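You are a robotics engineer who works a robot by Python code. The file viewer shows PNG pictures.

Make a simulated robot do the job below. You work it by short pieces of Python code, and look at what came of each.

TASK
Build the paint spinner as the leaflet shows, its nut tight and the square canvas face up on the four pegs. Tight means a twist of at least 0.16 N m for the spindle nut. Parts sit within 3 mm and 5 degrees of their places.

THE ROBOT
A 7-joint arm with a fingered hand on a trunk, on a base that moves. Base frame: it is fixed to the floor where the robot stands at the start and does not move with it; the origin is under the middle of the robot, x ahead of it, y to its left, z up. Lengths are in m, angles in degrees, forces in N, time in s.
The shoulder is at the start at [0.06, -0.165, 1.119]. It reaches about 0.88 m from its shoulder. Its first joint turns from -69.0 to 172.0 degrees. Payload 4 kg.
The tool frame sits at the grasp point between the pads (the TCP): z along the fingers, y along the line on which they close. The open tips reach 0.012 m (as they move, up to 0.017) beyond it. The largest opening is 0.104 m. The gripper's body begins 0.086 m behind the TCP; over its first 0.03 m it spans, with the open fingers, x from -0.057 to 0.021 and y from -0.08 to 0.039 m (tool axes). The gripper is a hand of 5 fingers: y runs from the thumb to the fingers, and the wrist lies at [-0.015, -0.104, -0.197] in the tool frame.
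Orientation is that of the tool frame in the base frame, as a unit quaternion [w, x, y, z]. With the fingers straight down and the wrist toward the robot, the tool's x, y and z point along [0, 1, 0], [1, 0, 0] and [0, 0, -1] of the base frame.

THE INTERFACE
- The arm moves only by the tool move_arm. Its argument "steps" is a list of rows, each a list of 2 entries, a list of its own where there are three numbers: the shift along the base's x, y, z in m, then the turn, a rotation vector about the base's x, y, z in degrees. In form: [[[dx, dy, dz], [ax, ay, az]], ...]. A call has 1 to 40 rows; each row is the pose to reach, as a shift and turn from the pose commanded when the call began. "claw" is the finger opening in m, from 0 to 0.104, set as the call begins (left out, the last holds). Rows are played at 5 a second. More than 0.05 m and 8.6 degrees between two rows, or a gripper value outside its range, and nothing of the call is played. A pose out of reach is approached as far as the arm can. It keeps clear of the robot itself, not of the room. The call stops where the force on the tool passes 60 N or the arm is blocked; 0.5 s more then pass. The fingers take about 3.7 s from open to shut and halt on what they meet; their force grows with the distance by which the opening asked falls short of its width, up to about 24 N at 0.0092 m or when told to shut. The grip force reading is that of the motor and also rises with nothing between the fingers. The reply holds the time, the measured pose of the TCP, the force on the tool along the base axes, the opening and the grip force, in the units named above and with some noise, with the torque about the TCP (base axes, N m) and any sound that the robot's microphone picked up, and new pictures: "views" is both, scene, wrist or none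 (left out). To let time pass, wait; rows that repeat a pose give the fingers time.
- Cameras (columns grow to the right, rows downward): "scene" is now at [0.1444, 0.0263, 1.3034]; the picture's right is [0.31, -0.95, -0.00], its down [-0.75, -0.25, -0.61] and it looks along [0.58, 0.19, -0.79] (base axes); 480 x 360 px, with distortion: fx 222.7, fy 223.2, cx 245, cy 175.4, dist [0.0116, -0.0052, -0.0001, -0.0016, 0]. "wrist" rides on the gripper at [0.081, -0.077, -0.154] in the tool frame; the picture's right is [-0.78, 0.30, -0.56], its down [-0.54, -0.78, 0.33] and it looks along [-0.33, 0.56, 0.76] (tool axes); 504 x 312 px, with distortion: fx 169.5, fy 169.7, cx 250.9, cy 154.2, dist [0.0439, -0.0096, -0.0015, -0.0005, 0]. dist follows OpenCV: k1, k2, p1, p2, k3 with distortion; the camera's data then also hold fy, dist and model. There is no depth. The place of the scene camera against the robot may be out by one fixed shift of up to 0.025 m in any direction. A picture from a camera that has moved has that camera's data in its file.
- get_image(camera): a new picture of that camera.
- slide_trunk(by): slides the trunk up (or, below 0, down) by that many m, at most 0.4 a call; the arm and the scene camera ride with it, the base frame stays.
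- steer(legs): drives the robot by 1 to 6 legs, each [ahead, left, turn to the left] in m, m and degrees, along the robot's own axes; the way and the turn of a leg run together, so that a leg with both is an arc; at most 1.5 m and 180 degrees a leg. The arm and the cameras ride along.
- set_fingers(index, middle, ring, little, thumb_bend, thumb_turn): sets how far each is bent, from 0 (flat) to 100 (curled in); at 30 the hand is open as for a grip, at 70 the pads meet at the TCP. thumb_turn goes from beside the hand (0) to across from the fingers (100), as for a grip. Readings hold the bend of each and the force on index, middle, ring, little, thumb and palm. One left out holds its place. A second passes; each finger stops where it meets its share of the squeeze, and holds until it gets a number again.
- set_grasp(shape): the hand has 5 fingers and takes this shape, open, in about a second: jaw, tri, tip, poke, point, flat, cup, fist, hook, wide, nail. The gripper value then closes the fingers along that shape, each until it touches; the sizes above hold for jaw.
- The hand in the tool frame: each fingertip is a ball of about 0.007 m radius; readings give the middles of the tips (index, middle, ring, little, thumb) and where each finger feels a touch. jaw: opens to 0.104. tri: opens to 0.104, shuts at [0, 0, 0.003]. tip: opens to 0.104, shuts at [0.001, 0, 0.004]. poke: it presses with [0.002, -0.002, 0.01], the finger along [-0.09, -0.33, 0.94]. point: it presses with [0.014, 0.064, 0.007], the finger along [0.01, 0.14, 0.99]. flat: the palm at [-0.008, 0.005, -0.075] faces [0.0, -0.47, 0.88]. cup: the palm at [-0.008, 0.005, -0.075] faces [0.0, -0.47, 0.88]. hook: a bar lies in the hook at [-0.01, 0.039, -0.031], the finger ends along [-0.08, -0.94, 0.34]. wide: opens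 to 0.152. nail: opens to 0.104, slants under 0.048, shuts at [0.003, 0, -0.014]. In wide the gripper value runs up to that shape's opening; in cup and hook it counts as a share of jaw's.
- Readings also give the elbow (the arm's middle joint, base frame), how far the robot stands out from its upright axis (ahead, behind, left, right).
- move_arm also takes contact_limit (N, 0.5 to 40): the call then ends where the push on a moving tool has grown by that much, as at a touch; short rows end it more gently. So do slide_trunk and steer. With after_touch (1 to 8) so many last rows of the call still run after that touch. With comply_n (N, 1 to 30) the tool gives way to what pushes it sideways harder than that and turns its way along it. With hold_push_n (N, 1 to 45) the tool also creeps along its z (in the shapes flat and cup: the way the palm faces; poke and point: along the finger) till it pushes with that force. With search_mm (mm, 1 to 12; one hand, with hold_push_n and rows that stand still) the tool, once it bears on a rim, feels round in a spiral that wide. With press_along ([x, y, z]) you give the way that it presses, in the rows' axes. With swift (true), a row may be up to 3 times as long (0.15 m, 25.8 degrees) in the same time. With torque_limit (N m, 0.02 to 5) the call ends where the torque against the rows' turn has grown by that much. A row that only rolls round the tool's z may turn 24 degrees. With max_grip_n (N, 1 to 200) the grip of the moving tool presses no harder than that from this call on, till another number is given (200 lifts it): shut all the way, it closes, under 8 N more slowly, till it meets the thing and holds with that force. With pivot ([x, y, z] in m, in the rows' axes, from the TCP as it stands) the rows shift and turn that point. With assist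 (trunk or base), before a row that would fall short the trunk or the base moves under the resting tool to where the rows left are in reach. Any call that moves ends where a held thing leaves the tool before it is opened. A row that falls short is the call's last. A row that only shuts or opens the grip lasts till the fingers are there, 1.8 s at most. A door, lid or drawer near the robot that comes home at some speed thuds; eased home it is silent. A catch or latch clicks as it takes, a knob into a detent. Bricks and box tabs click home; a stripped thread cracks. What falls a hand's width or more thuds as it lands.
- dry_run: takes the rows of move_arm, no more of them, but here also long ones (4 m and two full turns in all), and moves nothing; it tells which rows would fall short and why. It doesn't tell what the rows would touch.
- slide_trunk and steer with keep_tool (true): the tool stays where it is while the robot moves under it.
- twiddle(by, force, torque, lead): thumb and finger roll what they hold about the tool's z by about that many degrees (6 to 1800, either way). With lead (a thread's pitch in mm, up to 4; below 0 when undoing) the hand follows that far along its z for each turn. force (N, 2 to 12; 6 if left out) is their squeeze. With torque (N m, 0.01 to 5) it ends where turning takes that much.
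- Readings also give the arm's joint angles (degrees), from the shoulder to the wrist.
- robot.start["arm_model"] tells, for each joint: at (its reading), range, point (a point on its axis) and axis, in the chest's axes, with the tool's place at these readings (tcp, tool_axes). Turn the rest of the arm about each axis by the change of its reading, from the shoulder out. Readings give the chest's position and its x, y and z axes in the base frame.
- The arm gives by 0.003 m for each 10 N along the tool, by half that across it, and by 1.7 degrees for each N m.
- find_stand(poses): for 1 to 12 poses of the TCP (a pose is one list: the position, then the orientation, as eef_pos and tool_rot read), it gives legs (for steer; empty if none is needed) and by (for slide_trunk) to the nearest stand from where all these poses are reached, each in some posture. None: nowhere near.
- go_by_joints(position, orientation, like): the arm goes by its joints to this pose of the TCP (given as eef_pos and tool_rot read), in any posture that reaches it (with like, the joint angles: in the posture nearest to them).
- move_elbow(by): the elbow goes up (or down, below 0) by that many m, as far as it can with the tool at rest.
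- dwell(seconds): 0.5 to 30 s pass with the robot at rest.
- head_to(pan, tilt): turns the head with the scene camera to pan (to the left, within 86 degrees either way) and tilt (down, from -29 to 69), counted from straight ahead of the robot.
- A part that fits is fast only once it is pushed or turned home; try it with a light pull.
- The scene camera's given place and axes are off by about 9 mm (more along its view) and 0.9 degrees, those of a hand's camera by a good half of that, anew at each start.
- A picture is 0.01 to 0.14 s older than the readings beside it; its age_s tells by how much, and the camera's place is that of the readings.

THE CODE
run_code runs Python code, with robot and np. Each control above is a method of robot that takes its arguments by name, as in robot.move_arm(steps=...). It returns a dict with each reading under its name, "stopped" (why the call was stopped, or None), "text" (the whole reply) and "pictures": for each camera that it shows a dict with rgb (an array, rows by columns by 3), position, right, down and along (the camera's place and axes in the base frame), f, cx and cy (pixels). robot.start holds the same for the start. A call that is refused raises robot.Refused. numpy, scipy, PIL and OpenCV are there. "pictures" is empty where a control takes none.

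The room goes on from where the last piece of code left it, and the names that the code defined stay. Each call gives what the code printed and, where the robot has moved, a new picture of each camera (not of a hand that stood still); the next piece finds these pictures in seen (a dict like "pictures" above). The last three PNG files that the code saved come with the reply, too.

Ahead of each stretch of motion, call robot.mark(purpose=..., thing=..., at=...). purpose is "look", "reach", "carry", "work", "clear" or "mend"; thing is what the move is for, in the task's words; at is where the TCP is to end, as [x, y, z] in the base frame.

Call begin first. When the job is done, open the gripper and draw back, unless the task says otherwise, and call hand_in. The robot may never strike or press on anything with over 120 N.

Request:
begin()

```text
The code runs in /workdir/runs/start0.
time_s: 0.0
eef_pos: [0.431, -0.2837, 1.1202]
tool_rot: [-0.002, 0.707, 0.708, 0.0]
wrist_force: [-0.3, -0.4, -0.7]
torque: [-0.02, 0.0, 0.01]
width: 0.1039
grip_force: 0.0
shape: jaw
bend: [30.0, 30.0, 30.0, 30.0, 30.0, 97.0]
finger forces: [0.0, 0.0, 0.0, 0.0, 0.1, 0.0]
fingertips: [[0.0061, 0.0581, 0.0032], [-0.0108, 0.0586, 0.0035], [-0.0275, 0.0594, 0.0002], [-0.043, 0.0577, -0.0191], [-0.0001, -0.0597, 0.0022]]
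joint angles: [6.2, 115.0, 19.2, 121.7, 101.7, -67.4, 40.0]
elbow: [0.0609, -0.4688, 1.2689]
trunk travel left (down, up): [-0.614, 0.296]
robot x, y, heading: [0.0017, 0.0025, 0.1]
stands out: [0.508, 0.24, 0.24, 0.555]
chest position: [0.0018, -0.0036, 1.1192]
chest axes: [[1.0, 0.0, -0.0011], [0.0, 1.0, 0.0034], [0.0011, -0.0034, 1.0]]
head pan, tilt: [18.3, 52.3]
at 0 s; pictures: scene, wrist
```

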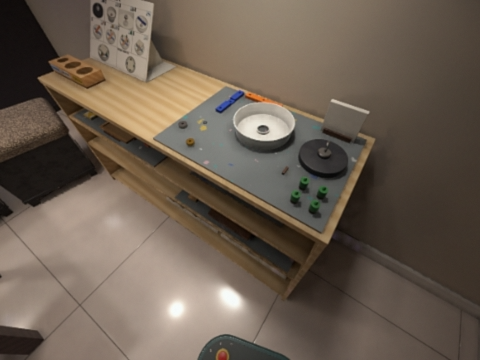

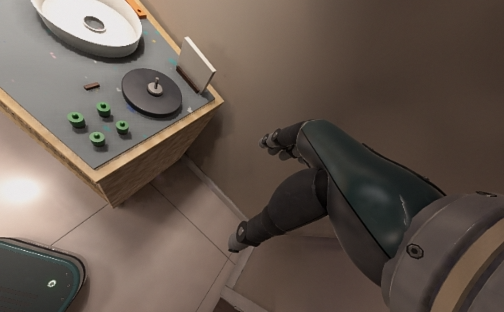

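```python
import cv2, json
from PIL import Image
print(robot.start.keys())
for k,v in robot.start.items():
    if k not in ('pictures','text'): print(k, v)
for c,p in robot.start['pictures'].items():
    print(c,{k:(v if k!='rgb' else v.shape) for k,v in p.items()})
def save(img,name,box=None,s=3):
    im=img if box is None else img[box[1]:box[3],box[0]:box[2]]
    im=cv2.resize(np.ascontiguousarray(im),None,fx=s,fy=s,interpolation=cv2.INTER_CUBIC)
    Image.fromarray(im).save(name)
S0=robot.start['pictures']['scene'];W0=robot.start['pictures']['wrist']
save(S0['rgb'],'a.png',(140,70,390,250),5)
save(S0['rgb'],'b.png',(40,0,190,100),8)
save(W0['rgb'],'c.png',(0,0,250,200),5)
```

```text
dict_keys(['stopped', 'text', 'time_s', 'eef_pos', 'tool_rot', 'wrist_force', 'torque', 'width', 'grip_force', 'shape', 'bend', 'finger forces', 'fingertips', 'joint angles', 'elbow', 'trunk travel left (down, up)', 'robot x, y, heading', 'stands out', 'chest position', 'chest axes', 'head pan, tilt', 'pictures', 'arm_model'])
stopped None
time_s 0.0
eef_pos [0.431, -0.2837, 1.1202]
tool_rot [-0.002, 0.707, 0.708, 0.0]
wrist_force [-0.3, -0.4, -0.7]
torque [-0.02, 0.0, 0.01]
width 0.1039
grip_force 0.0
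shape jaw
bend [30.0, 30.0, 30.0, 30.0, 30.0, 97.0]
finger forces [0.0, 0.0, 0.0, 0.0, 0.1, 0.0]
fingertips [[0.0061, 0.0581, 0.0032], [-0.0108, 0.0586, 0.0035], [-0.0275, 0.0594, 0.0002], [-0.043, 0.0577, -0.0191], [-0.0001, -0.0597, 0.0022]]
joint angles [6.2, 115.0, 19.2, 121.7, 101.7, -67.4, 40.0]
elbow [0.0609, -0.4688, 1.2689]
trunk travel left (down, up) [-0.614, 0.296]
robot x, y, heading [0.0017, 0.0025, 0.1]
stands out [0.508, 0.24, 0.24, 0.555]
chest position [0.0018, -0.0036, 1.1192]
chest axes [[1.0, 0.0, -0.0011], [0.0, 1.0, 0.0034], [0.0011, -0.0034, 1.0]]
head pan, tilt [18.3, 52.3]
arm_model {'at': [6.15, 115.02, 19.2, 121.68, 101.74, -67.42, 40.03], 'range': [[-66.0, 170.0], [-23.0, 147.0], [-147.0, 147.0], [2.0, 144.0], [-164.0, 164.0], [-115.0, 115.0], [-172.0, 172.0]], 'point': [[0.0587, -0.0912, 0.0003], [0.0587, -0.1612, 0.0005], [0.0541, -0.2534, 0.0437], [0.0613, -0.466, 0.1525], [0.1515, -0.419, 0.1758], [0.3246, -0.2896, 0.2011], [0.3577, -0.2899, 0.1572]], 'axis': [[0.0, -1.0, 0.0034], [-0.9941, -0.0004, -0.1083], [-0.0458, -0.9047, 0.4235], [-0.4197, 0.4022, 0.8137], [0.7955, 0.5946, 0.1164], [0.5133, -0.7634, 0.3921], [0.6028, -0.0045, -0.7979]], 'slides': [False, False, False, False, False, False, False], 'tcp': [0.4293, -0.2757, 0.0039], 'tool_axes': [[-0.0001, 1.0, -0.0057], [1.0, 0.0001, 0.0012], [0.0012, -0.0057, -1.0]]}
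scene {'position': array([0.1444, 0.0263, 1.3034]), 'right': array([ 0.3142, -0.9493, -0.0036]), 'down': array([-0.7521, -0.2466, -0.6112]), 'along': array([ 0.5793,  0.1948, -0.7915]), 'f': 222.7, 'cx': 245.0, 'cy': 175.4, 'fy': 223.2, 'dist': array([ 0.0116, -0.0052, -0.0001, -0.0016,  0.    ]), 'model': 'radial', 'age_s': 0.12, 'rgb': (360, 480, 3)}
wrist {'position': array([ 0.3553, -0.2018,  1.2755]), 'right': array([ 0.2955, -0.7771,  0.5557]), 'down': array([-0.7769, -0.534 , -0.3335]), 'along': array([ 0.5559, -0.3332, -0.7616]), 'f': 169.5, 'cx': 250.9, 'cy': 154.2, 'fy': 169.7, 'dist': array([ 0.0439, -0.0096, -0.0015, -0.0005,  0.    ]), 'model': 'radial', 'age_s': 0.099, 'rgb': (312, 504, 3)}
at 0 s; pictures: a.png, b.png, c.png
```

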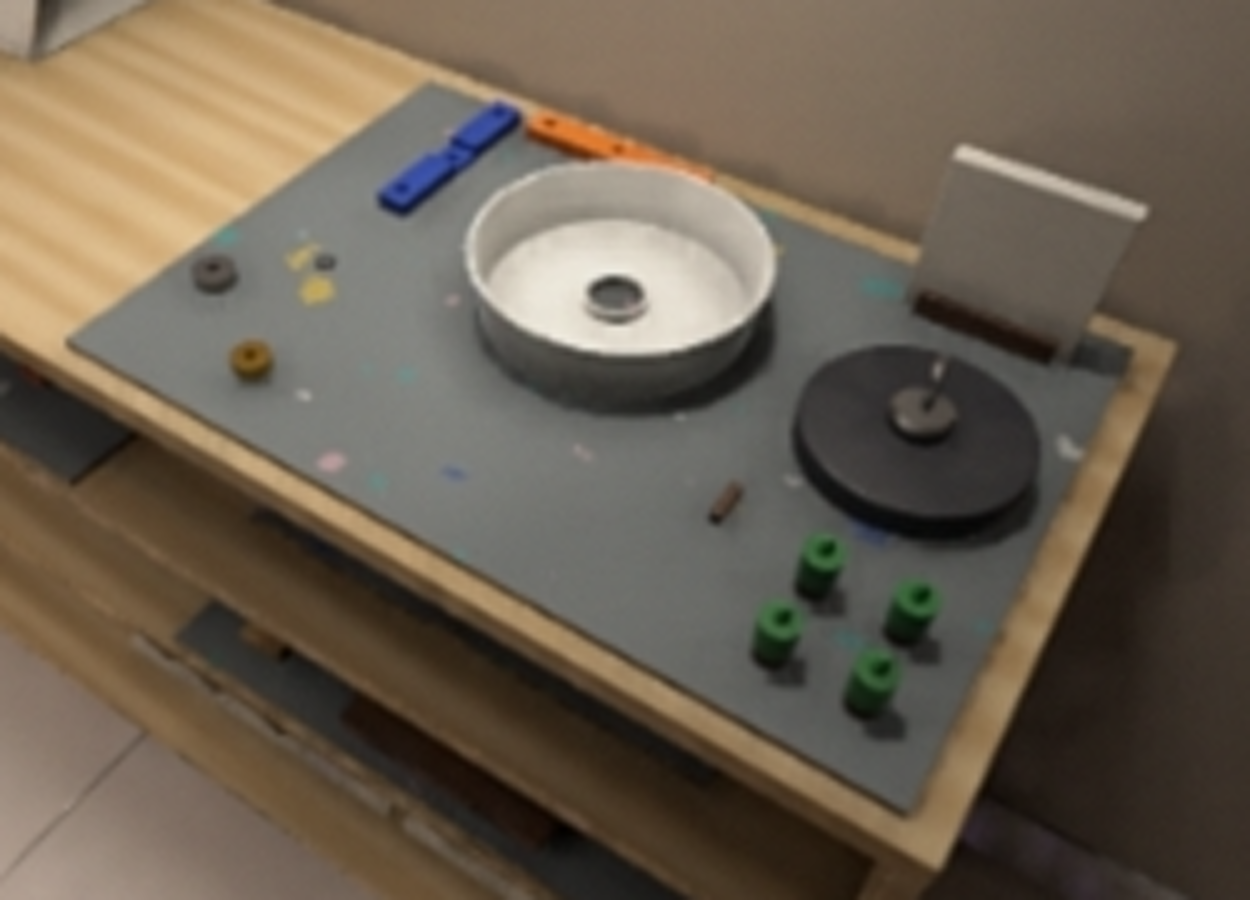

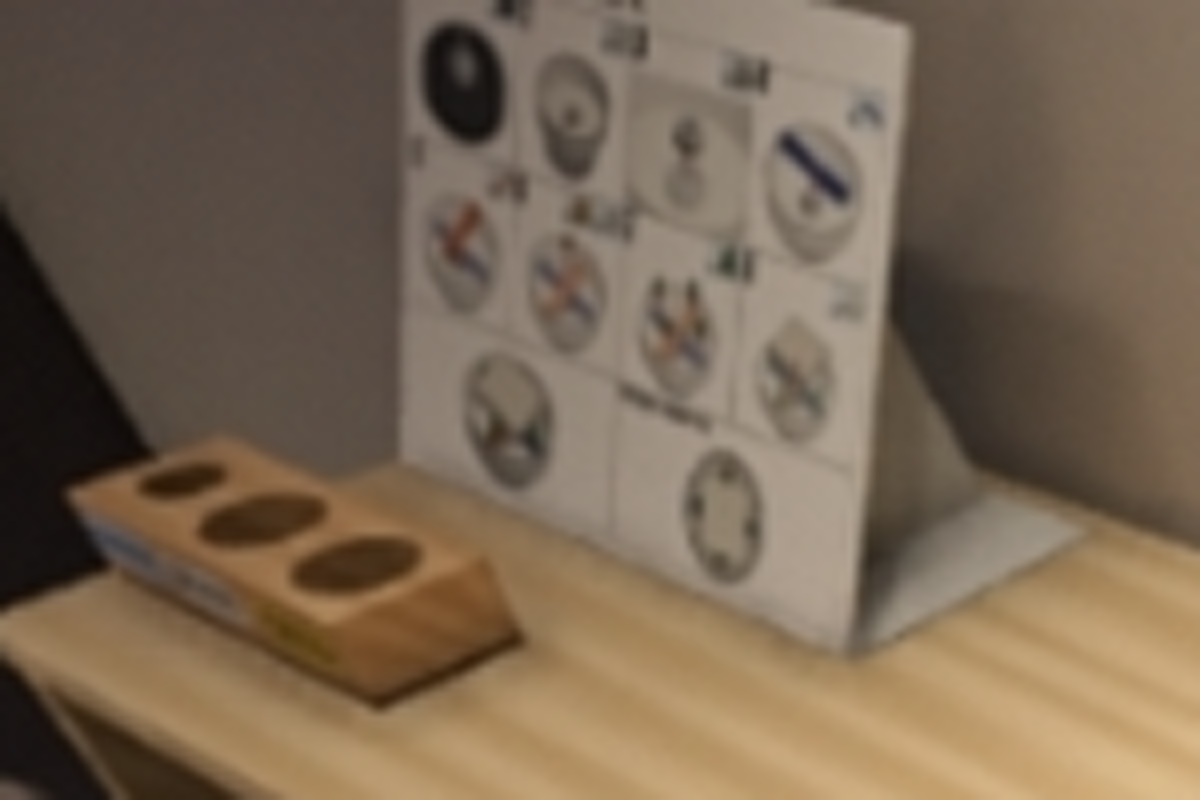

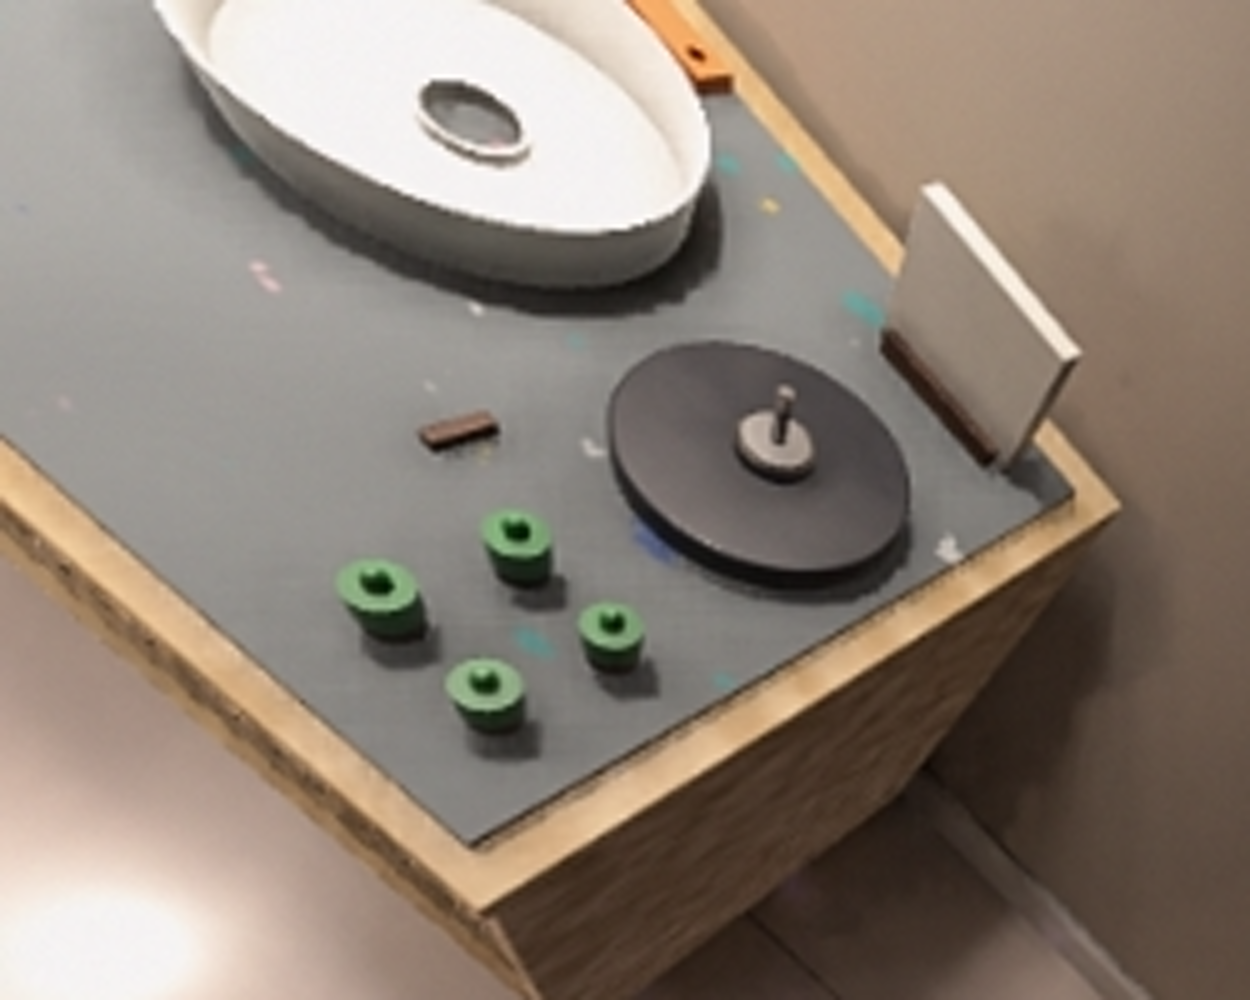

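```python
from scipy.spatial.transform import Rotation as Rot
from scipy.optimize import least_squares
np.set_printoptions(precision=4,suppress=True)
def Kof(p): return np.array([[p['f'],0,p['cx']],[0,p.get('fy',p['f']),p['cy']],[0,0,1.]])
def Rof(p): return np.array([p['right'],p['down'],p['along']]).T
def ray(p,uv):
    n=cv2.undistortPoints(np.array([[uv]],float),Kof(p),np.array(p['dist'],float))[0,0]
    d=Rof(p)@np.array([n[0],n[1],1.]); return d/np.linalg.norm(d)
def onz(p,uv,z):
    d=ray(p,uv); o=np.array(p['position']); return o+d*(z-o[2])/d[2]
def proj(p,X):
    X=np.atleast_2d(np.array(X,float)); c=(X-p['position'])@Rof(p)
    uv,_=cv2.projectPoints(c,np.zeros(3),np.zeros(3),Kof(p),np.array(p['dist'],float)); return uv[:,0,:]
def tri(obs):
    A=np.zeros((3,3));b=np.zeros(3)
    for p,uv in obs:
        d=ray(p,uv);M=np.eye(3)-np.outer(d,d);A+=M;b+=M@p['position']
    X=np.linalg.solve(A,b)
    return X,[np.round(proj(p,X)[0]-uv,1) for p,uv in obs]
def un(pt,box,s): return ((pt[0]+.5)/s-.5+box[0],(pt[1]+.5)/s-.5+box[1])
bs=(140,70);bw=(0,0)
for n,a,b in [('mat front',(910,812),(472,847)),('top corner front',(938,868),(485,912)),('top corner back',(1175,345),(1120,505)),('mat back',(1132,350),(1073,490)),('canvas TL',(960,150),(930,187)),('canvas TR',(1143,212),(1076,355)),('spindle top',(940,362),(786,392)),('bowl hole',(616,295),(472,118)),('brown',(727,500),(458,428)),('peg',(826,548),(515,522)),('peg2',(882,663),(485,676))]:
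    print(n,*tri([(S0,un(a,bs,5)),(W0,un(b,bw,5))]))
```

```text
mat front [ 0.4374 -0.0802  0.7601] [array([-1.5, -3.4]), array([0.3, 4. ])]
top corner front [ 0.4169 -0.0995  0.7487] [array([-1.7, -3.4]), array([0.3, 3.8])]
top corner back [ 0.8973 -0.2363  0.7256] [array([-0.5, -2.6]), array([-0.4,  2.4])]
mat back [ 0.8618 -0.1991  0.7416] [array([-0.5, -2.7]), array([-0.4,  2.6])]
canvas TL [ 0.8576 -0.038   0.8771] [array([-0.1, -3. ]), array([-0.6,  3.5])]
canvas TR [ 0.8359 -0.1552  0.8695] [array([-0.2, -2.9]), array([-0.6,  3. ])]
spindle top [ 0.7    -0.0517  0.8326] [array([-0.6, -3.1]), array([-0.2,  3.7])]
bowl hole [0.7866 0.1724 0.7581] [array([-0.4, -3.1]), array([0.1, 4.6])]
brown [0.6114 0.0525 0.7641] [array([-0.8, -3.1]), array([0.2, 4.2])]
peg [ 0.5655 -0.0093  0.7994] [array([-1. , -3.8]), array([0.2, 4.8])]
peg2 [ 0.4945 -0.0485  0.8034] [array([-1.3, -3.6]), array([0.3, 4.5])]
at 0 s; pictures: none, as the robot has not moved
```

```python
def topview(p,z,xr,yr,res=0.001):
    xs=np.arange(xr[1],xr[0],-res);ys=np.arange(yr[1],yr[0],-res)
    X,Y=np.meshgrid(xs,ys,indexing='ij');P=np.stack([X,Y,np.full_like(X,z)],-1).reshape(-1,3)
    c=(P-p['position'])@Rof(p); x=c[:,0]/c[:,2];y=c[:,1]/c[:,2];r2=x*x+y*y
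    k1,k2,p1,p2,k3=p['dist'];g=1+k1*r2+k2*r2**2+k3*r2**3
    u=p['f']*(x*g+2*p1*x*y+p2*(r2+2*x*x))+p['cx'];v=p['fy']*(y*g+p1*(r2+2*y*y)+2*p2*x*y)+p['cy']
    bad=(c[:,2]<0.01)|(r2>3.5);u[bad]=-10
    return cv2.remap(p['rgb'],u.reshape(X.shape).astype('f4'),v.reshape(X.shape).astype('f4'),cv2.INTER_CUBIC)
Image.fromarray(topview(S0,0.76,(0.2,1.6),(-0.4,1.6),0.002)).save('a.png')
for n,uv in [('FR',(327.5,243.5)),('BR',(375,139)),('FL',(38,78)),('leafR',(146,82)),('leafL',(90,58)),('matFL',(153.5,139)),('matBL',(226,86.5))]:
    print(n,onz(S0,uv,0.76))
for n,uv in [('leg FR',(286,298)),('base',(215,335)),('stool',(95,175)),('stool2',(25,208)),('chair',(40,345)),('wall',(470,312))]:
    print(n,onz(S0,uv,0.0))
print(robot.start['text'])
```

```text
FR [ 0.4033 -0.1024  0.76  ]
BR [ 0.8372 -0.2233  0.76  ]
FL [0.7827 1.2436 0.76  ]
leafR [0.9092 0.7537 0.76  ]
leafL [1.0171 1.1564 0.76  ]
matFL [0.5952 0.5167 0.76  ]
matBL [0.9884 0.3964 0.76  ]
leg FR [ 0.4047 -0.1069  0.    ]
base [0.1468 0.1813 0.    ]
stool [0.7572 1.3991 0.    ]
stool2 [0.3874 1.6422 0.    ]
chair [-0.1409  0.9377  0.    ]
wall [ 0.6324 -0.9938  0.    ]
time_s: 0.0
eef_pos: [0.431, -0.2837, 1.1202]
tool_rot: [-0.002, 0.707, 0.708, 0.0]
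wrist_force: [-0.3, -0.4, -0.7]
torque: [-0.02, 0.0, 0.01]
width: 0.1039
grip_force: 0.0
shape: jaw
bend: [30.0, 30.0, 30.0, 30.0, 30.0, 97.0]
finger forces: [0.0, 0.0, 0.0, 0.0, 0.1, 0.0]
fingertips: [[0.0061, 0.0581, 0.0032], [-0.0108, 0.0586, 0.0035], [-0.0275, 0.0594, 0.0002], [-0.043, 0.0577, -0.0191], [-0.0001, -0.0597, 0.0022]]
joint angles: [6.2, 115.0, 19.2, 121.7, 101.7, -67.4, 40.0]
elbow: [0.0609, -0.4688, 1.2689]
trunk travel left (down, up): [-0.614, 0.296]
robot x, y, heading: [0.0017, 0.0025, 0.1]
stands out: [0.508, 0.24, 0.24, 0.555]
chest position: [0.0018, -0.0036, 1.1192]
chest axes: [[1.0, 0.0, -0.0011], [0.0, 1.0, 0.0034], [0.0011, -0.0034, 1.0]]
head pan, tilt: [18.3, 52.3]
at 0 s; pictures: a.png
```

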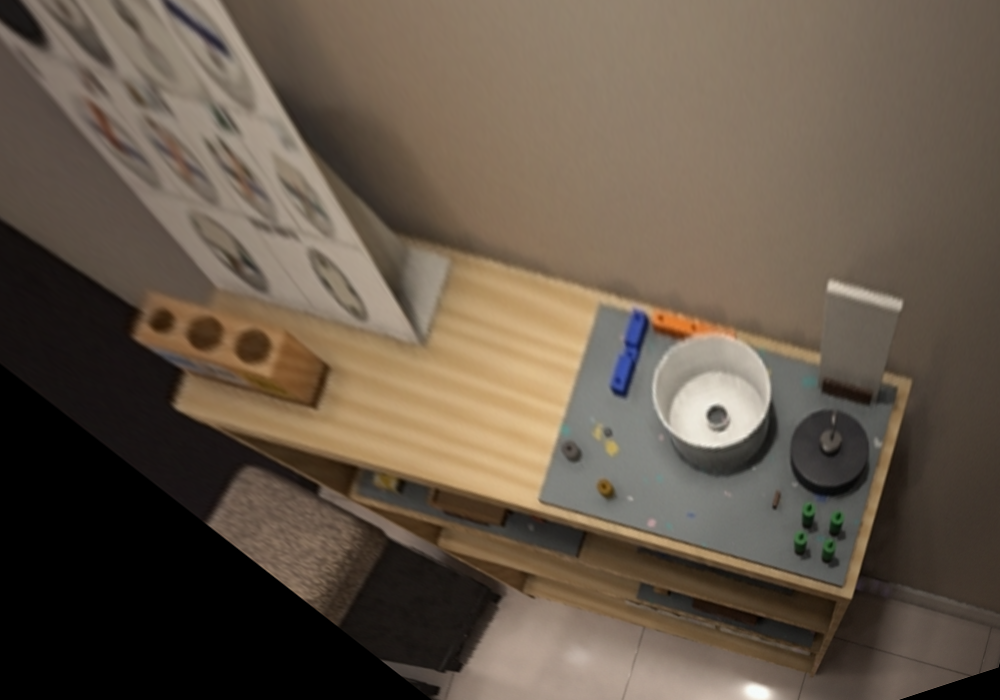

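```python
TH=np.radians(-15.8);U=np.array([np.cos(TH),np.sin(TH),0]);V=np.array([-np.sin(TH),np.cos(TH),0]);Z=np.array([0,0,1.])
def B(u,v,z=0): return u*U+v*V+z*Z
def T(X): X=np.asarray(X); return np.stack([X@U,X@V,X@Z],-1)
last=dict(robot.start)
def show(r,keys=('time_s','eef_pos','tool_rot','wrist_force','torque','width','grip_force','finger forces','joint angles')):
    global last
    last.update({k:v for k,v in r.items() if k!='pictures'})
    print('stopped:',r.get('stopped'),'|',' '.join(f'{k}={r[k]}' for k in keys if k in r))
def leg_to(x,y,h):
    x0,y0,h0=last['robot x, y, heading'];a=np.radians(h0);d=np.array([[np.cos(a),np.sin(a)],[-np.sin(a),np.cos(a)]])@[x-x0,y-y0]
    t=np.radians(h-h0)
    if abs(t)>1e-4: d=np.linalg.solve(np.array([[np.sin(t),-(1-np.cos(t))],[1-np.cos(t),np.sin(t)]])/t,d)
    return [float(d[0]),float(d[1]),float(h-h0)]
g=B(0.08,1.08)
robot.mark(purpose='look',thing='leaflet',at=(B(0.51,0.80,1.12)).tolist())
r=robot.steer(legs=[leg_to(g[0],g[1],-15.8)]);print(r['text']);show(r);S1=r['pictures']['scene'];R1=r
r=robot.head_to(pan=10,tilt=36);print(r['text']);show(r);S2=r['pictures']['scene'];R2=r
save(S1['rgb'],'a.png',None,2)
```

```text
time_s: 5.7
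eef_pos: [0.7116, 0.633, 1.1202]
tool_rot: [-0.002, 0.798, 0.603, 0.001]
wrist_force: [0.0, 0.4, -0.5]
torque: [0.03, 0.02, -0.02]
width: 0.1039
grip_force: 0.1
shape: jaw
bend: [30.0, 30.0, 30.0, 30.0, 30.0, 97.0]
finger forces: [0.0, 0.0, 0.1, 0.0, 0.1, 0.0]
fingertips: [[0.0061, 0.0581, 0.0032], [-0.0108, 0.0586, 0.0035], [-0.0275, 0.0594, 0.0002], [-0.043, 0.0577, -0.0191], [-0.0001, -0.0597, 0.0022]]
joint angles: [6.2, 115.0, 19.2, 121.6, 101.8, -67.5, 39.9]
elbow: [0.3056, 0.5553, 1.2697]
trunk travel left (down, up): [-0.614, 0.296]
robot x, y, heading: [0.3771, 1.0235, -15.9]
stands out: [0.508, 0.24, 0.24, 0.555]
chest position: [0.3736, 1.0209, 1.1197]
chest axes: [[0.9621, -0.2725, -0.001], [0.2725, 0.9621, 0.0037], [0.0, -0.0039, 1.0]]
head pan, tilt: [18.3, 52.3]
stopped: None | time_s=5.7 eef_pos=[0.7116, 0.633, 1.1202] tool_rot=[-0.002, 0.798, 0.603, 0.001] wrist_force=[0.0, 0.4, -0.5] torque=[0.03, 0.02, -0.02] width=0.1039 grip_force=0.1 finger forces=[0.0, 0.0, 0.1, 0.0, 0.1, 0.0] joint angles=[6.2, 115.0, 19.2, 121.6, 101.8, -67.5, 39.9]
time_s: 6.9
eef_pos: [0.7116, 0.6347, 1.1208]
tool_rot: [-0.002, 0.798, 0.603, 0.0]
wrist_force: [0.0, 0.2, 0.4]
torque: [0.02, -0.01, -0.01]
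width: 0.1039
grip_force: 0.1
shape: jaw
bend: [30.0, 30.0, 30.0, 30.0, 30.0, 97.0]
finger forces: [0.0, 0.0, 0.0, 0.0, 0.0, 0.0]
fingertips: [[0.0061, 0.0581, 0.0032], [-0.0108, 0.0586, 0.0035], [-0.0275, 0.0594, 0.0002], [-0.043, 0.0577, -0.0191], [-0.0001, -0.0597, 0.0022]]
joint angles: [6.1, 115.1, 19.2, 121.6, 101.8, -67.4, 40.0]
elbow: [0.3055, 0.5549, 1.2701]
trunk travel left (down, up): [-0.614, 0.296]
robot x, y, heading: [0.3772, 1.0236, -15.9]
stands out: [0.508, 0.24, 0.24, 0.555]
chest position: [0.3739, 1.0213, 1.1197]
chest axes: [[0.9622, -0.2724, -0.0011], [0.2724, 0.9622, 0.0034], [0.0001, -0.0036, 1.0]]
head pan, tilt: [10.0, 36.1]
stopped: None | time_s=6.9 eef_pos=[0.7116, 0.6347, 1.1208] tool_rot=[-0.002, 0.798, 0.603, 0.0] wrist_force=[0.0, 0.2, 0.4] torque=[0.02, -0.01, -0.01] width=0.1039 grip_force=0.1 finger forces=[0.0, 0.0, 0.0, 0.0, 0.0, 0.0] joint angles=[6.1, 115.1, 19.2, 121.6, 101.8, -67.4, 40.0]
at 7 s; pictures: scene, wrist, a.png
```

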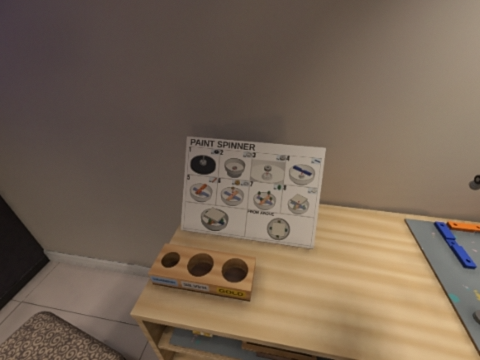

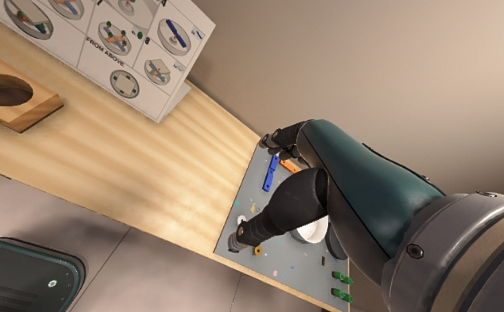

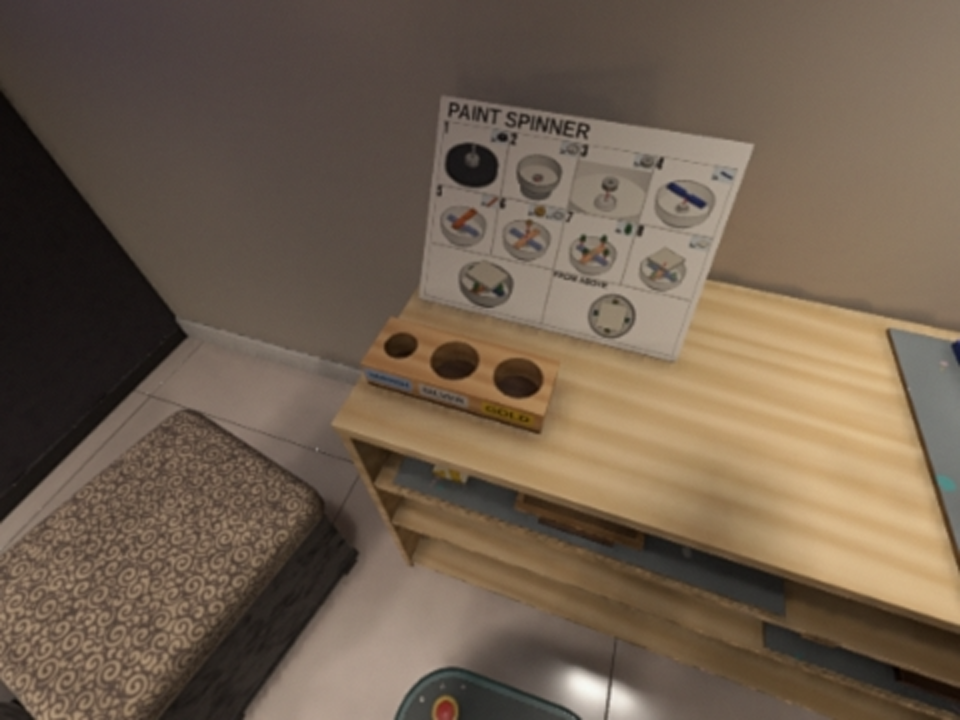

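```python
def avg(cam,n=6):
    ps=[robot.get_image(camera=cam)['pictures'][cam] for _ in range(n)]
    p=dict(ps[0]);p['rgb']=np.mean([q['rgb'].astype(float) for q in ps],0).round().astype('uint8')
    for k in ('position','right','down','along'): p[k]=np.mean([q[k] for q in ps],0)
    return p
S2=avg('scene',8);W2=avg('wrist',8)
def rect(img,q,w,h):
    H=cv2.getPerspectiveTransform(np.float32(q),np.float32([[0,0],[w,0],[w,h],[0,h]]));return cv2.warpPerspective(img,H,(w,h),flags=cv2.INTER_LANCZOS4)
def sharp(im,s,a=1.0):
    b=cv2.GaussianBlur(im.astype('f4'),(0,0),s);return np.clip(im+a*(im-b),0,255).astype('uint8')
L=rect(S2['rgb'],[(187,136.5),(326,149),(312,248),(180.5,229.5)],1500,1150)
Image.fromarray(sharp(np.clip(L*1.5,0,255),9)).save('a.png')
save(W2['rgb'],'b.png',(0,0,230,130),6)
```

```text
at 7 s; pictures: a.png, b.png
```

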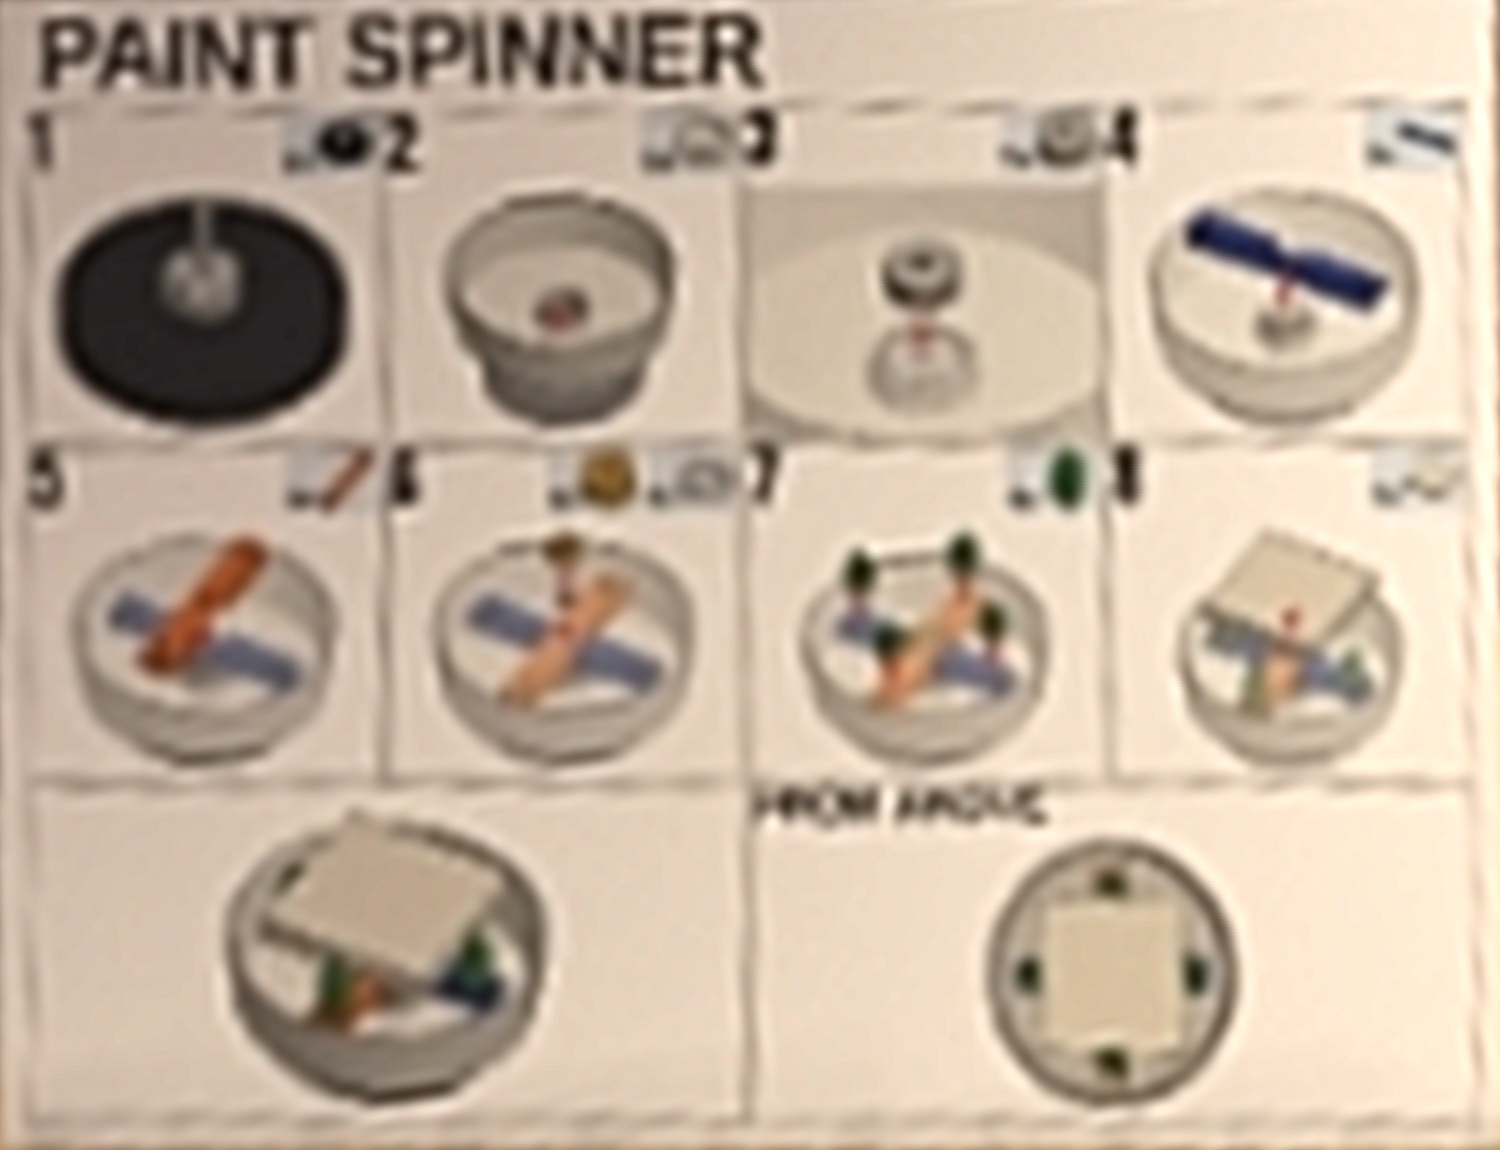

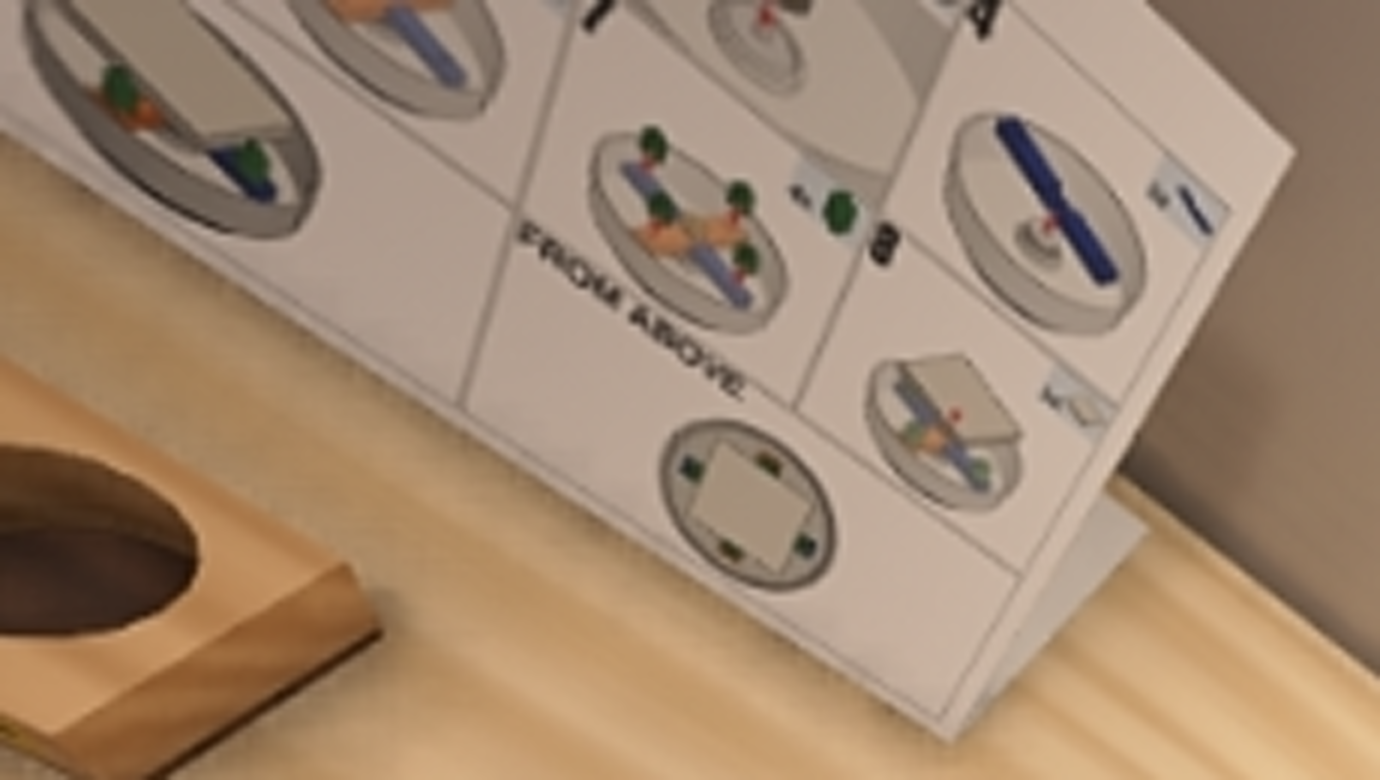

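```python
AM=robot.start['arm_model']
def q2R(q): return Rot.from_quat([q[1],q[2],q[3],q[0]]).as_matrix()
def R2q(R): x=Rot.from_matrix(R).as_quat(); return [float(x[3]),float(x[0]),float(x[1]),float(x[2])]
def rv(ax,deg): return Rot.from_rotvec(np.array(ax,float)*np.radians(deg)).as_matrix()
RD=np.array([V,U,-Z]).T   # fingers down, wrist to robot, table aligned
def Ry(yaw): return rv(Z,yaw)@RD
def fk(q):
    R=np.eye(3);t=np.zeros(3);pts=[]
    for i in range(7):
        p=np.array(AM['point'][i]);a=np.array(AM['axis'][i]);a=a/np.linalg.norm(a)
        pts.append(R@p+t)
        Ri=rv(a,q[i]-AM['at'][i]);t=t+R@(p-Ri@p);R=R@Ri
    return R@np.array(AM['tcp'])+t,R@np.array(AM['tool_axes']).T,np.array(pts)
lo,hi=np.array(AM['range']).T
def ik(p,R,q0,cp,cR):
    pc=cR.T@(p-cp);Rc=cR.T@R
    def f(q):
        a,b,_=fk(q);return np.r_[(a-pc)*100,Rot.from_matrix(b@Rc.T).as_rotvec()*30,(q-(lo+hi)/2)/(hi-lo)*0.3]
    s=least_squares(f,np.clip(q0,lo+1,hi-1),bounds=(lo,hi));return s.x,np.linalg.norm(s.fun[:6])
cR=np.array([U,V,Z]).T
for sv in (0.42,0.52):
  cp=B(0.12,sv,1.119);print('stand',sv)
  for n,p,yaws in [('base',(0.688,0.14,0.83),(-45,0,45,90,135)),('bowl',(0.6,0.37,0.8),(0,)),('spacer',(0.548,0.633,0.77),(0,45)),('nut',(0.49,0.544,0.77),(0,45)),('blue',(0.768,0.57,0.77),(90,)),('orange',(0.84,0.46,0.77),(0,)),('peg',(0.49,0.09,0.78),(0,45)),('canvas',(0.83,0.135,0.86),(0,90))]:
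    for y in yaws:
        q,e=ik(B(*p),Ry(y),AM['at'],cp,cR);print(n,y,q.round(0),round(e,2))
```

```text
stand 0.42
base -45 [-62. 138.  33. 104.  61. -60. 117.] 0.0
base 0 [-58. 126.  28. 104.  57. -29.  72.] 0.0
base 45 [-66. 121.  38.  89. 136. -29. -47.] 0.0
base 90 [ -66.  134.   30.   73.  164.  -58. -104.] 2.26
base 135 [ -66.  147.   22.   66.  164.  -79. -141.] 4.62
bowl 0 [-66. 147.  40. 125.  40. -53. 115.] 3.15
spacer 0 [-66. 147.  53. 132.  46. -49. 116.] 23.5
spacer 45 [-66. 147.  50. 129.  38. -27.  83.] 19.69
nut 0 [-66. 147.  49. 139.  42. -55. 121.] 16.89
nut 45 [-66. 147.  44. 135.  29. -32.  91.] 12.57
blue 90 [-66. 147.  46. 101. 151. -18. -70.] 22.46
orange 0 [-66. 147.  44. 100.  54. -31.  93.] 18.94
peg 0 [ 26.  99. -63. 131.  28. -34.  71.] 0.0
peg 45 [-29.  57.  25. 116.  83. -66. -39.] 0.0
canvas 0 [-66. 147.  27.  69. 115. -21.  26.] 0.19
canvas 90 [  81.   20.  -19.    7.   57.  -95. -106.] 3.69
stand 0.52
base -45 [ 36.  55. -31.  98.  29. -89.  66.] 0.0
base 0 [ 34.  67. -34.  95.  60. -59.  20.] 0.0
base 45 [ 39.  59. -27.  75.  89. -72. -47.] 0.0
base 90 [  56.   44.  -26.   46.   83. -105.  -97.] 0.0
base 135 [  81.   29.  -94.    8.  113. -115. -154.] 0.22
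bowl 0 [-66. 135.  35. 125.  33. -50. 107.] 0.0
spacer 0 [-66. 147.  48. 132.  43. -52. 117.] 15.91
spacer 45 [-66. 147.  44. 128.  33. -27.  86.] 11.94
nut 0 [-66. 147.  41. 140.  35. -59. 125.] 9.83
nut 45 [-66. 147.  35. 135.  17. -33.  98.] 5.38
blue 90 [-66. 147.  41.  96. 161. -23. -82.] 16.67
orange 0 [-66. 147.  38.  95.  56. -27.  89.] 13.4
peg 0 [-33.  47.  37. 117.  58. -64.  -2.] 0.0
peg 45 [-23.  53.  33. 100.  88. -78. -56.] 0.0
canvas 0 [-66. 146.  13.  59. 164. -21. -20.] 0.53
canvas 90 [  81.   27.   -6.    7.   44.  -97. -113.] 6.78
at 7 s; pictures: none, as the robot has not moved
```

```python
print(fk(AM['at'])[0], np.linalg.norm(np.diff(fk(AM['at'])[2],axis=0),axis=1))
seeds=[[30,50,-20,100,60,-60,20],[40,30,20,90,90,-60,-40],[60,80,-30,90,90,-60,-40],AM['at']]
def ikm(p,R,cp,cR):
    rs=[ik(p,R,s,cp,cR) for s in seeds];return min(rs,key=lambda r:r[1]*10+np.abs((r[0]-(lo+hi)/2)/(hi-lo)).max())
for sv in (0.42,0.52):
  cp=B(0.12,sv,1.119);print('stand',sv)
  for n,p,yaws in [('base',(0.688,0.14,0.83),(-90,-45,0,45,90)),('bowl',(0.6,0.37,0.8),(0,)),('spacer',(0.548,0.633,0.77),(0,45)),('nut',(0.49,0.544,0.77),(0,45)),('blue',(0.768,0.57,0.77),(90,-90)),('orange',(0.84,0.46,0.77),(0,)),('peg',(0.49,0.09,0.78),(0,45)),('canvas',(0.83,0.135,0.86),(0,90))]:
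    for y in yaws:
        q,e=ikm(B(*p),Ry(y),cp,cR);print(n,y,q.round(0),round(e,2))
```

```text
[ 0.4293 -0.2757  0.0039] [0.07   0.1019 0.2389 0.1043 0.2176 0.055 ]
stand 0.42
base -90 [  37.   -1.    3.   88.  -45. -115.   64.] 0.0
base -45 [  39.   45.  -37.  104.   22. -100.   73.] 0.0
base 0 [ 39.  60. -40. 104.  48. -67.  35.] 0.0
base 45 [ 42.  58. -37.  89.  84. -65. -30.] 0.0
base 90 [ 53.  45. -36.  65.  93. -95. -80.] 0.0
bowl 0 [ 39.  35. -56. 123.  21. -93.  62.] 0.0
spacer 0 [  32.  -10.  -65.   96.   -9. -103.   63.] 0.0
spacer 45 [ 48.   6. -74. 102.  27. -76.  38.] 0.0
nut 0 [  20.    2.  -63.  118.  -15. -108.   58.] 0.0
nut 45 [ 41.  21. -73. 122.  24. -80.  41.] 0.0
blue 90 [ 66. -15. -22.  21.  50. -75. -74.] 0.01
blue -90 [  75.  -23.  -90.   23.   54. -101.  136.] 5.71
orange 0 [ 57.   1. -48.  54.  16. -67.  39.] 0.0
peg 0 [-34.  52.  24. 131.  44. -63.  22.] 0.0
peg 45 [-29.  57.  25. 116.  83. -66. -39.] 0.0
canvas 0 [ 58.  38. -40.  69.  46. -69.  15.] 0.0
canvas 90 [  81.   19.   -2.    7.   40.  -96. -107.] 3.69
stand 0.52
base -90 [-65. 141.  30.  84.  85. -72. 132.] 0.0
base -45 [ 36.  55. -31.  98.  29. -89.  66.] 0.0
base 0 [ 34.  67. -34.  95.  60. -59.  20.] 0.0
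base 45 [ 39.  59. -27.  75.  89. -72. -47.] 0.0
base 90 [  56.   44.  -26.   46.   83. -105.  -97.] 0.0
bowl 0 [ 34.  53. -48. 125.  30. -80.  57.] 0.0
spacer 0 [  31.    6.  -62.  112.   -3. -104.   62.] 0.0
spacer 45 [ 46.  23. -71. 115.  32. -73.  36.] 0.0
nut 0 [  21.   20.  -59.  131.   -4. -106.   60.] 0.0
nut 45 [ 38.  40. -68. 132.  30. -72.  35.] 0.0
blue 90 [ 61.   3. -41.  41.  71. -79. -70.] 0.0
blue -90 [ 75. -23. -87.  10.  48. -98. 125.] 0.95
orange 0 [ 54.  14. -48.  63.  25. -67.  35.] 0.0
peg 0 [ 28. 106. -68. 117.  47. -16.  50.] 0.0
peg 45 [-23.  53.  33. 100.  88. -78. -56.] 0.0
canvas 0 [ 58.  41. -31.  57.  50. -67.  -2.] 0.0
canvas 90 [  81.   27.   -6.    7.   44.  -97. -113.] 6.78
at 7 s; pictures: none, as the robot has not moved
```

```python
robot.mark(purpose='reach',thing='bowl of the paint spinner',at=B(0.56,0.24,1.12).tolist())
r=robot.head_to(pan=-22,tilt=50);show(r);S3=avg('scene',6);R3=r
g=B(0.13,0.52)
r=robot.steer(legs=[leg_to(g[0],g[1],-15.8)]);print(r['text']);show(r);R4=r
S4=avg('scene',8);W4=avg('wrist',8)
save(S4['rgb'],'a.png',(90,70,390,280),5)
save(W4['rgb'],'b.png',None,3)
save(S3['rgb'],'c.png',None,3)
```

```text
stopped: None | time_s=8.3 eef_pos=[0.7116, 0.6347, 1.1208] tool_rot=[-0.002, 0.798, 0.603, 0.0] wrist_force=[-0.7, 0.2, 0.3] torque=[0.01, 0.01, -0.01] width=0.1039 grip_force=0.0 finger forces=[0.0, 0.1, 0.1, 0.0, 0.0, 0.0] joint angles=[6.1, 115.1, 19.3, 121.6, 101.8, -67.4, 40.0]
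time_s: 12.5
eef_pos: [0.6054, 0.0903, 1.1203]
tool_rot: [-0.002, 0.798, 0.603, 0.0]
wrist_force: [0.1, -0.5, 0.7]
torque: [-0.01, -0.01, 0.01]
width: 0.1039
grip_force: 0.0
shape: jaw
bend: [30.0, 30.0, 30.0, 30.0, 30.0, 97.0]
finger forces: [0.0, 0.0, 0.1, 0.0, 0.0, 0.0]
fingertips: [[0.0061, 0.0581, 0.0032], [-0.0108, 0.0586, 0.0035], [-0.0275, 0.0594, 0.0002], [-0.043, 0.0577, -0.0191], [-0.0001, -0.0597, 0.0022]]
joint angles: [6.0, 115.1, 19.3, 121.7, 101.9, -67.4, 40.1]
elbow: [0.1974, 0.0125, 1.2708]
trunk travel left (down, up): [-0.614, 0.296]
robot x, y, heading: [0.2664, 0.4798, -15.7]
stands out: [0.508, 0.24, 0.24, 0.554]
chest position: [0.2671, 0.4762, 1.1198]
chest axes: [[0.962, -0.2732, -0.001], [0.2732, 0.962, 0.0031], [0.0001, -0.0033, 1.0]]
head pan, tilt: [-22.0, 50.0]
stopped: None | time_s=12.5 eef_pos=[0.6054, 0.0903, 1.1203] tool_rot=[-0.002, 0.798, 0.603, 0.0] wrist_force=[0.1, -0.5, 0.7] torque=[-0.01, -0.01, 0.01] width=0.1039 grip_force=0.0 finger forces=[0.0, 0.0, 0.1, 0.0, 0.0, 0.0] joint angles=[6.0, 115.1, 19.3, 121.7, 101.9, -67.4, 40.1]
at 13 s; pictures: scene, wrist, a.png, b.png, c.png
```

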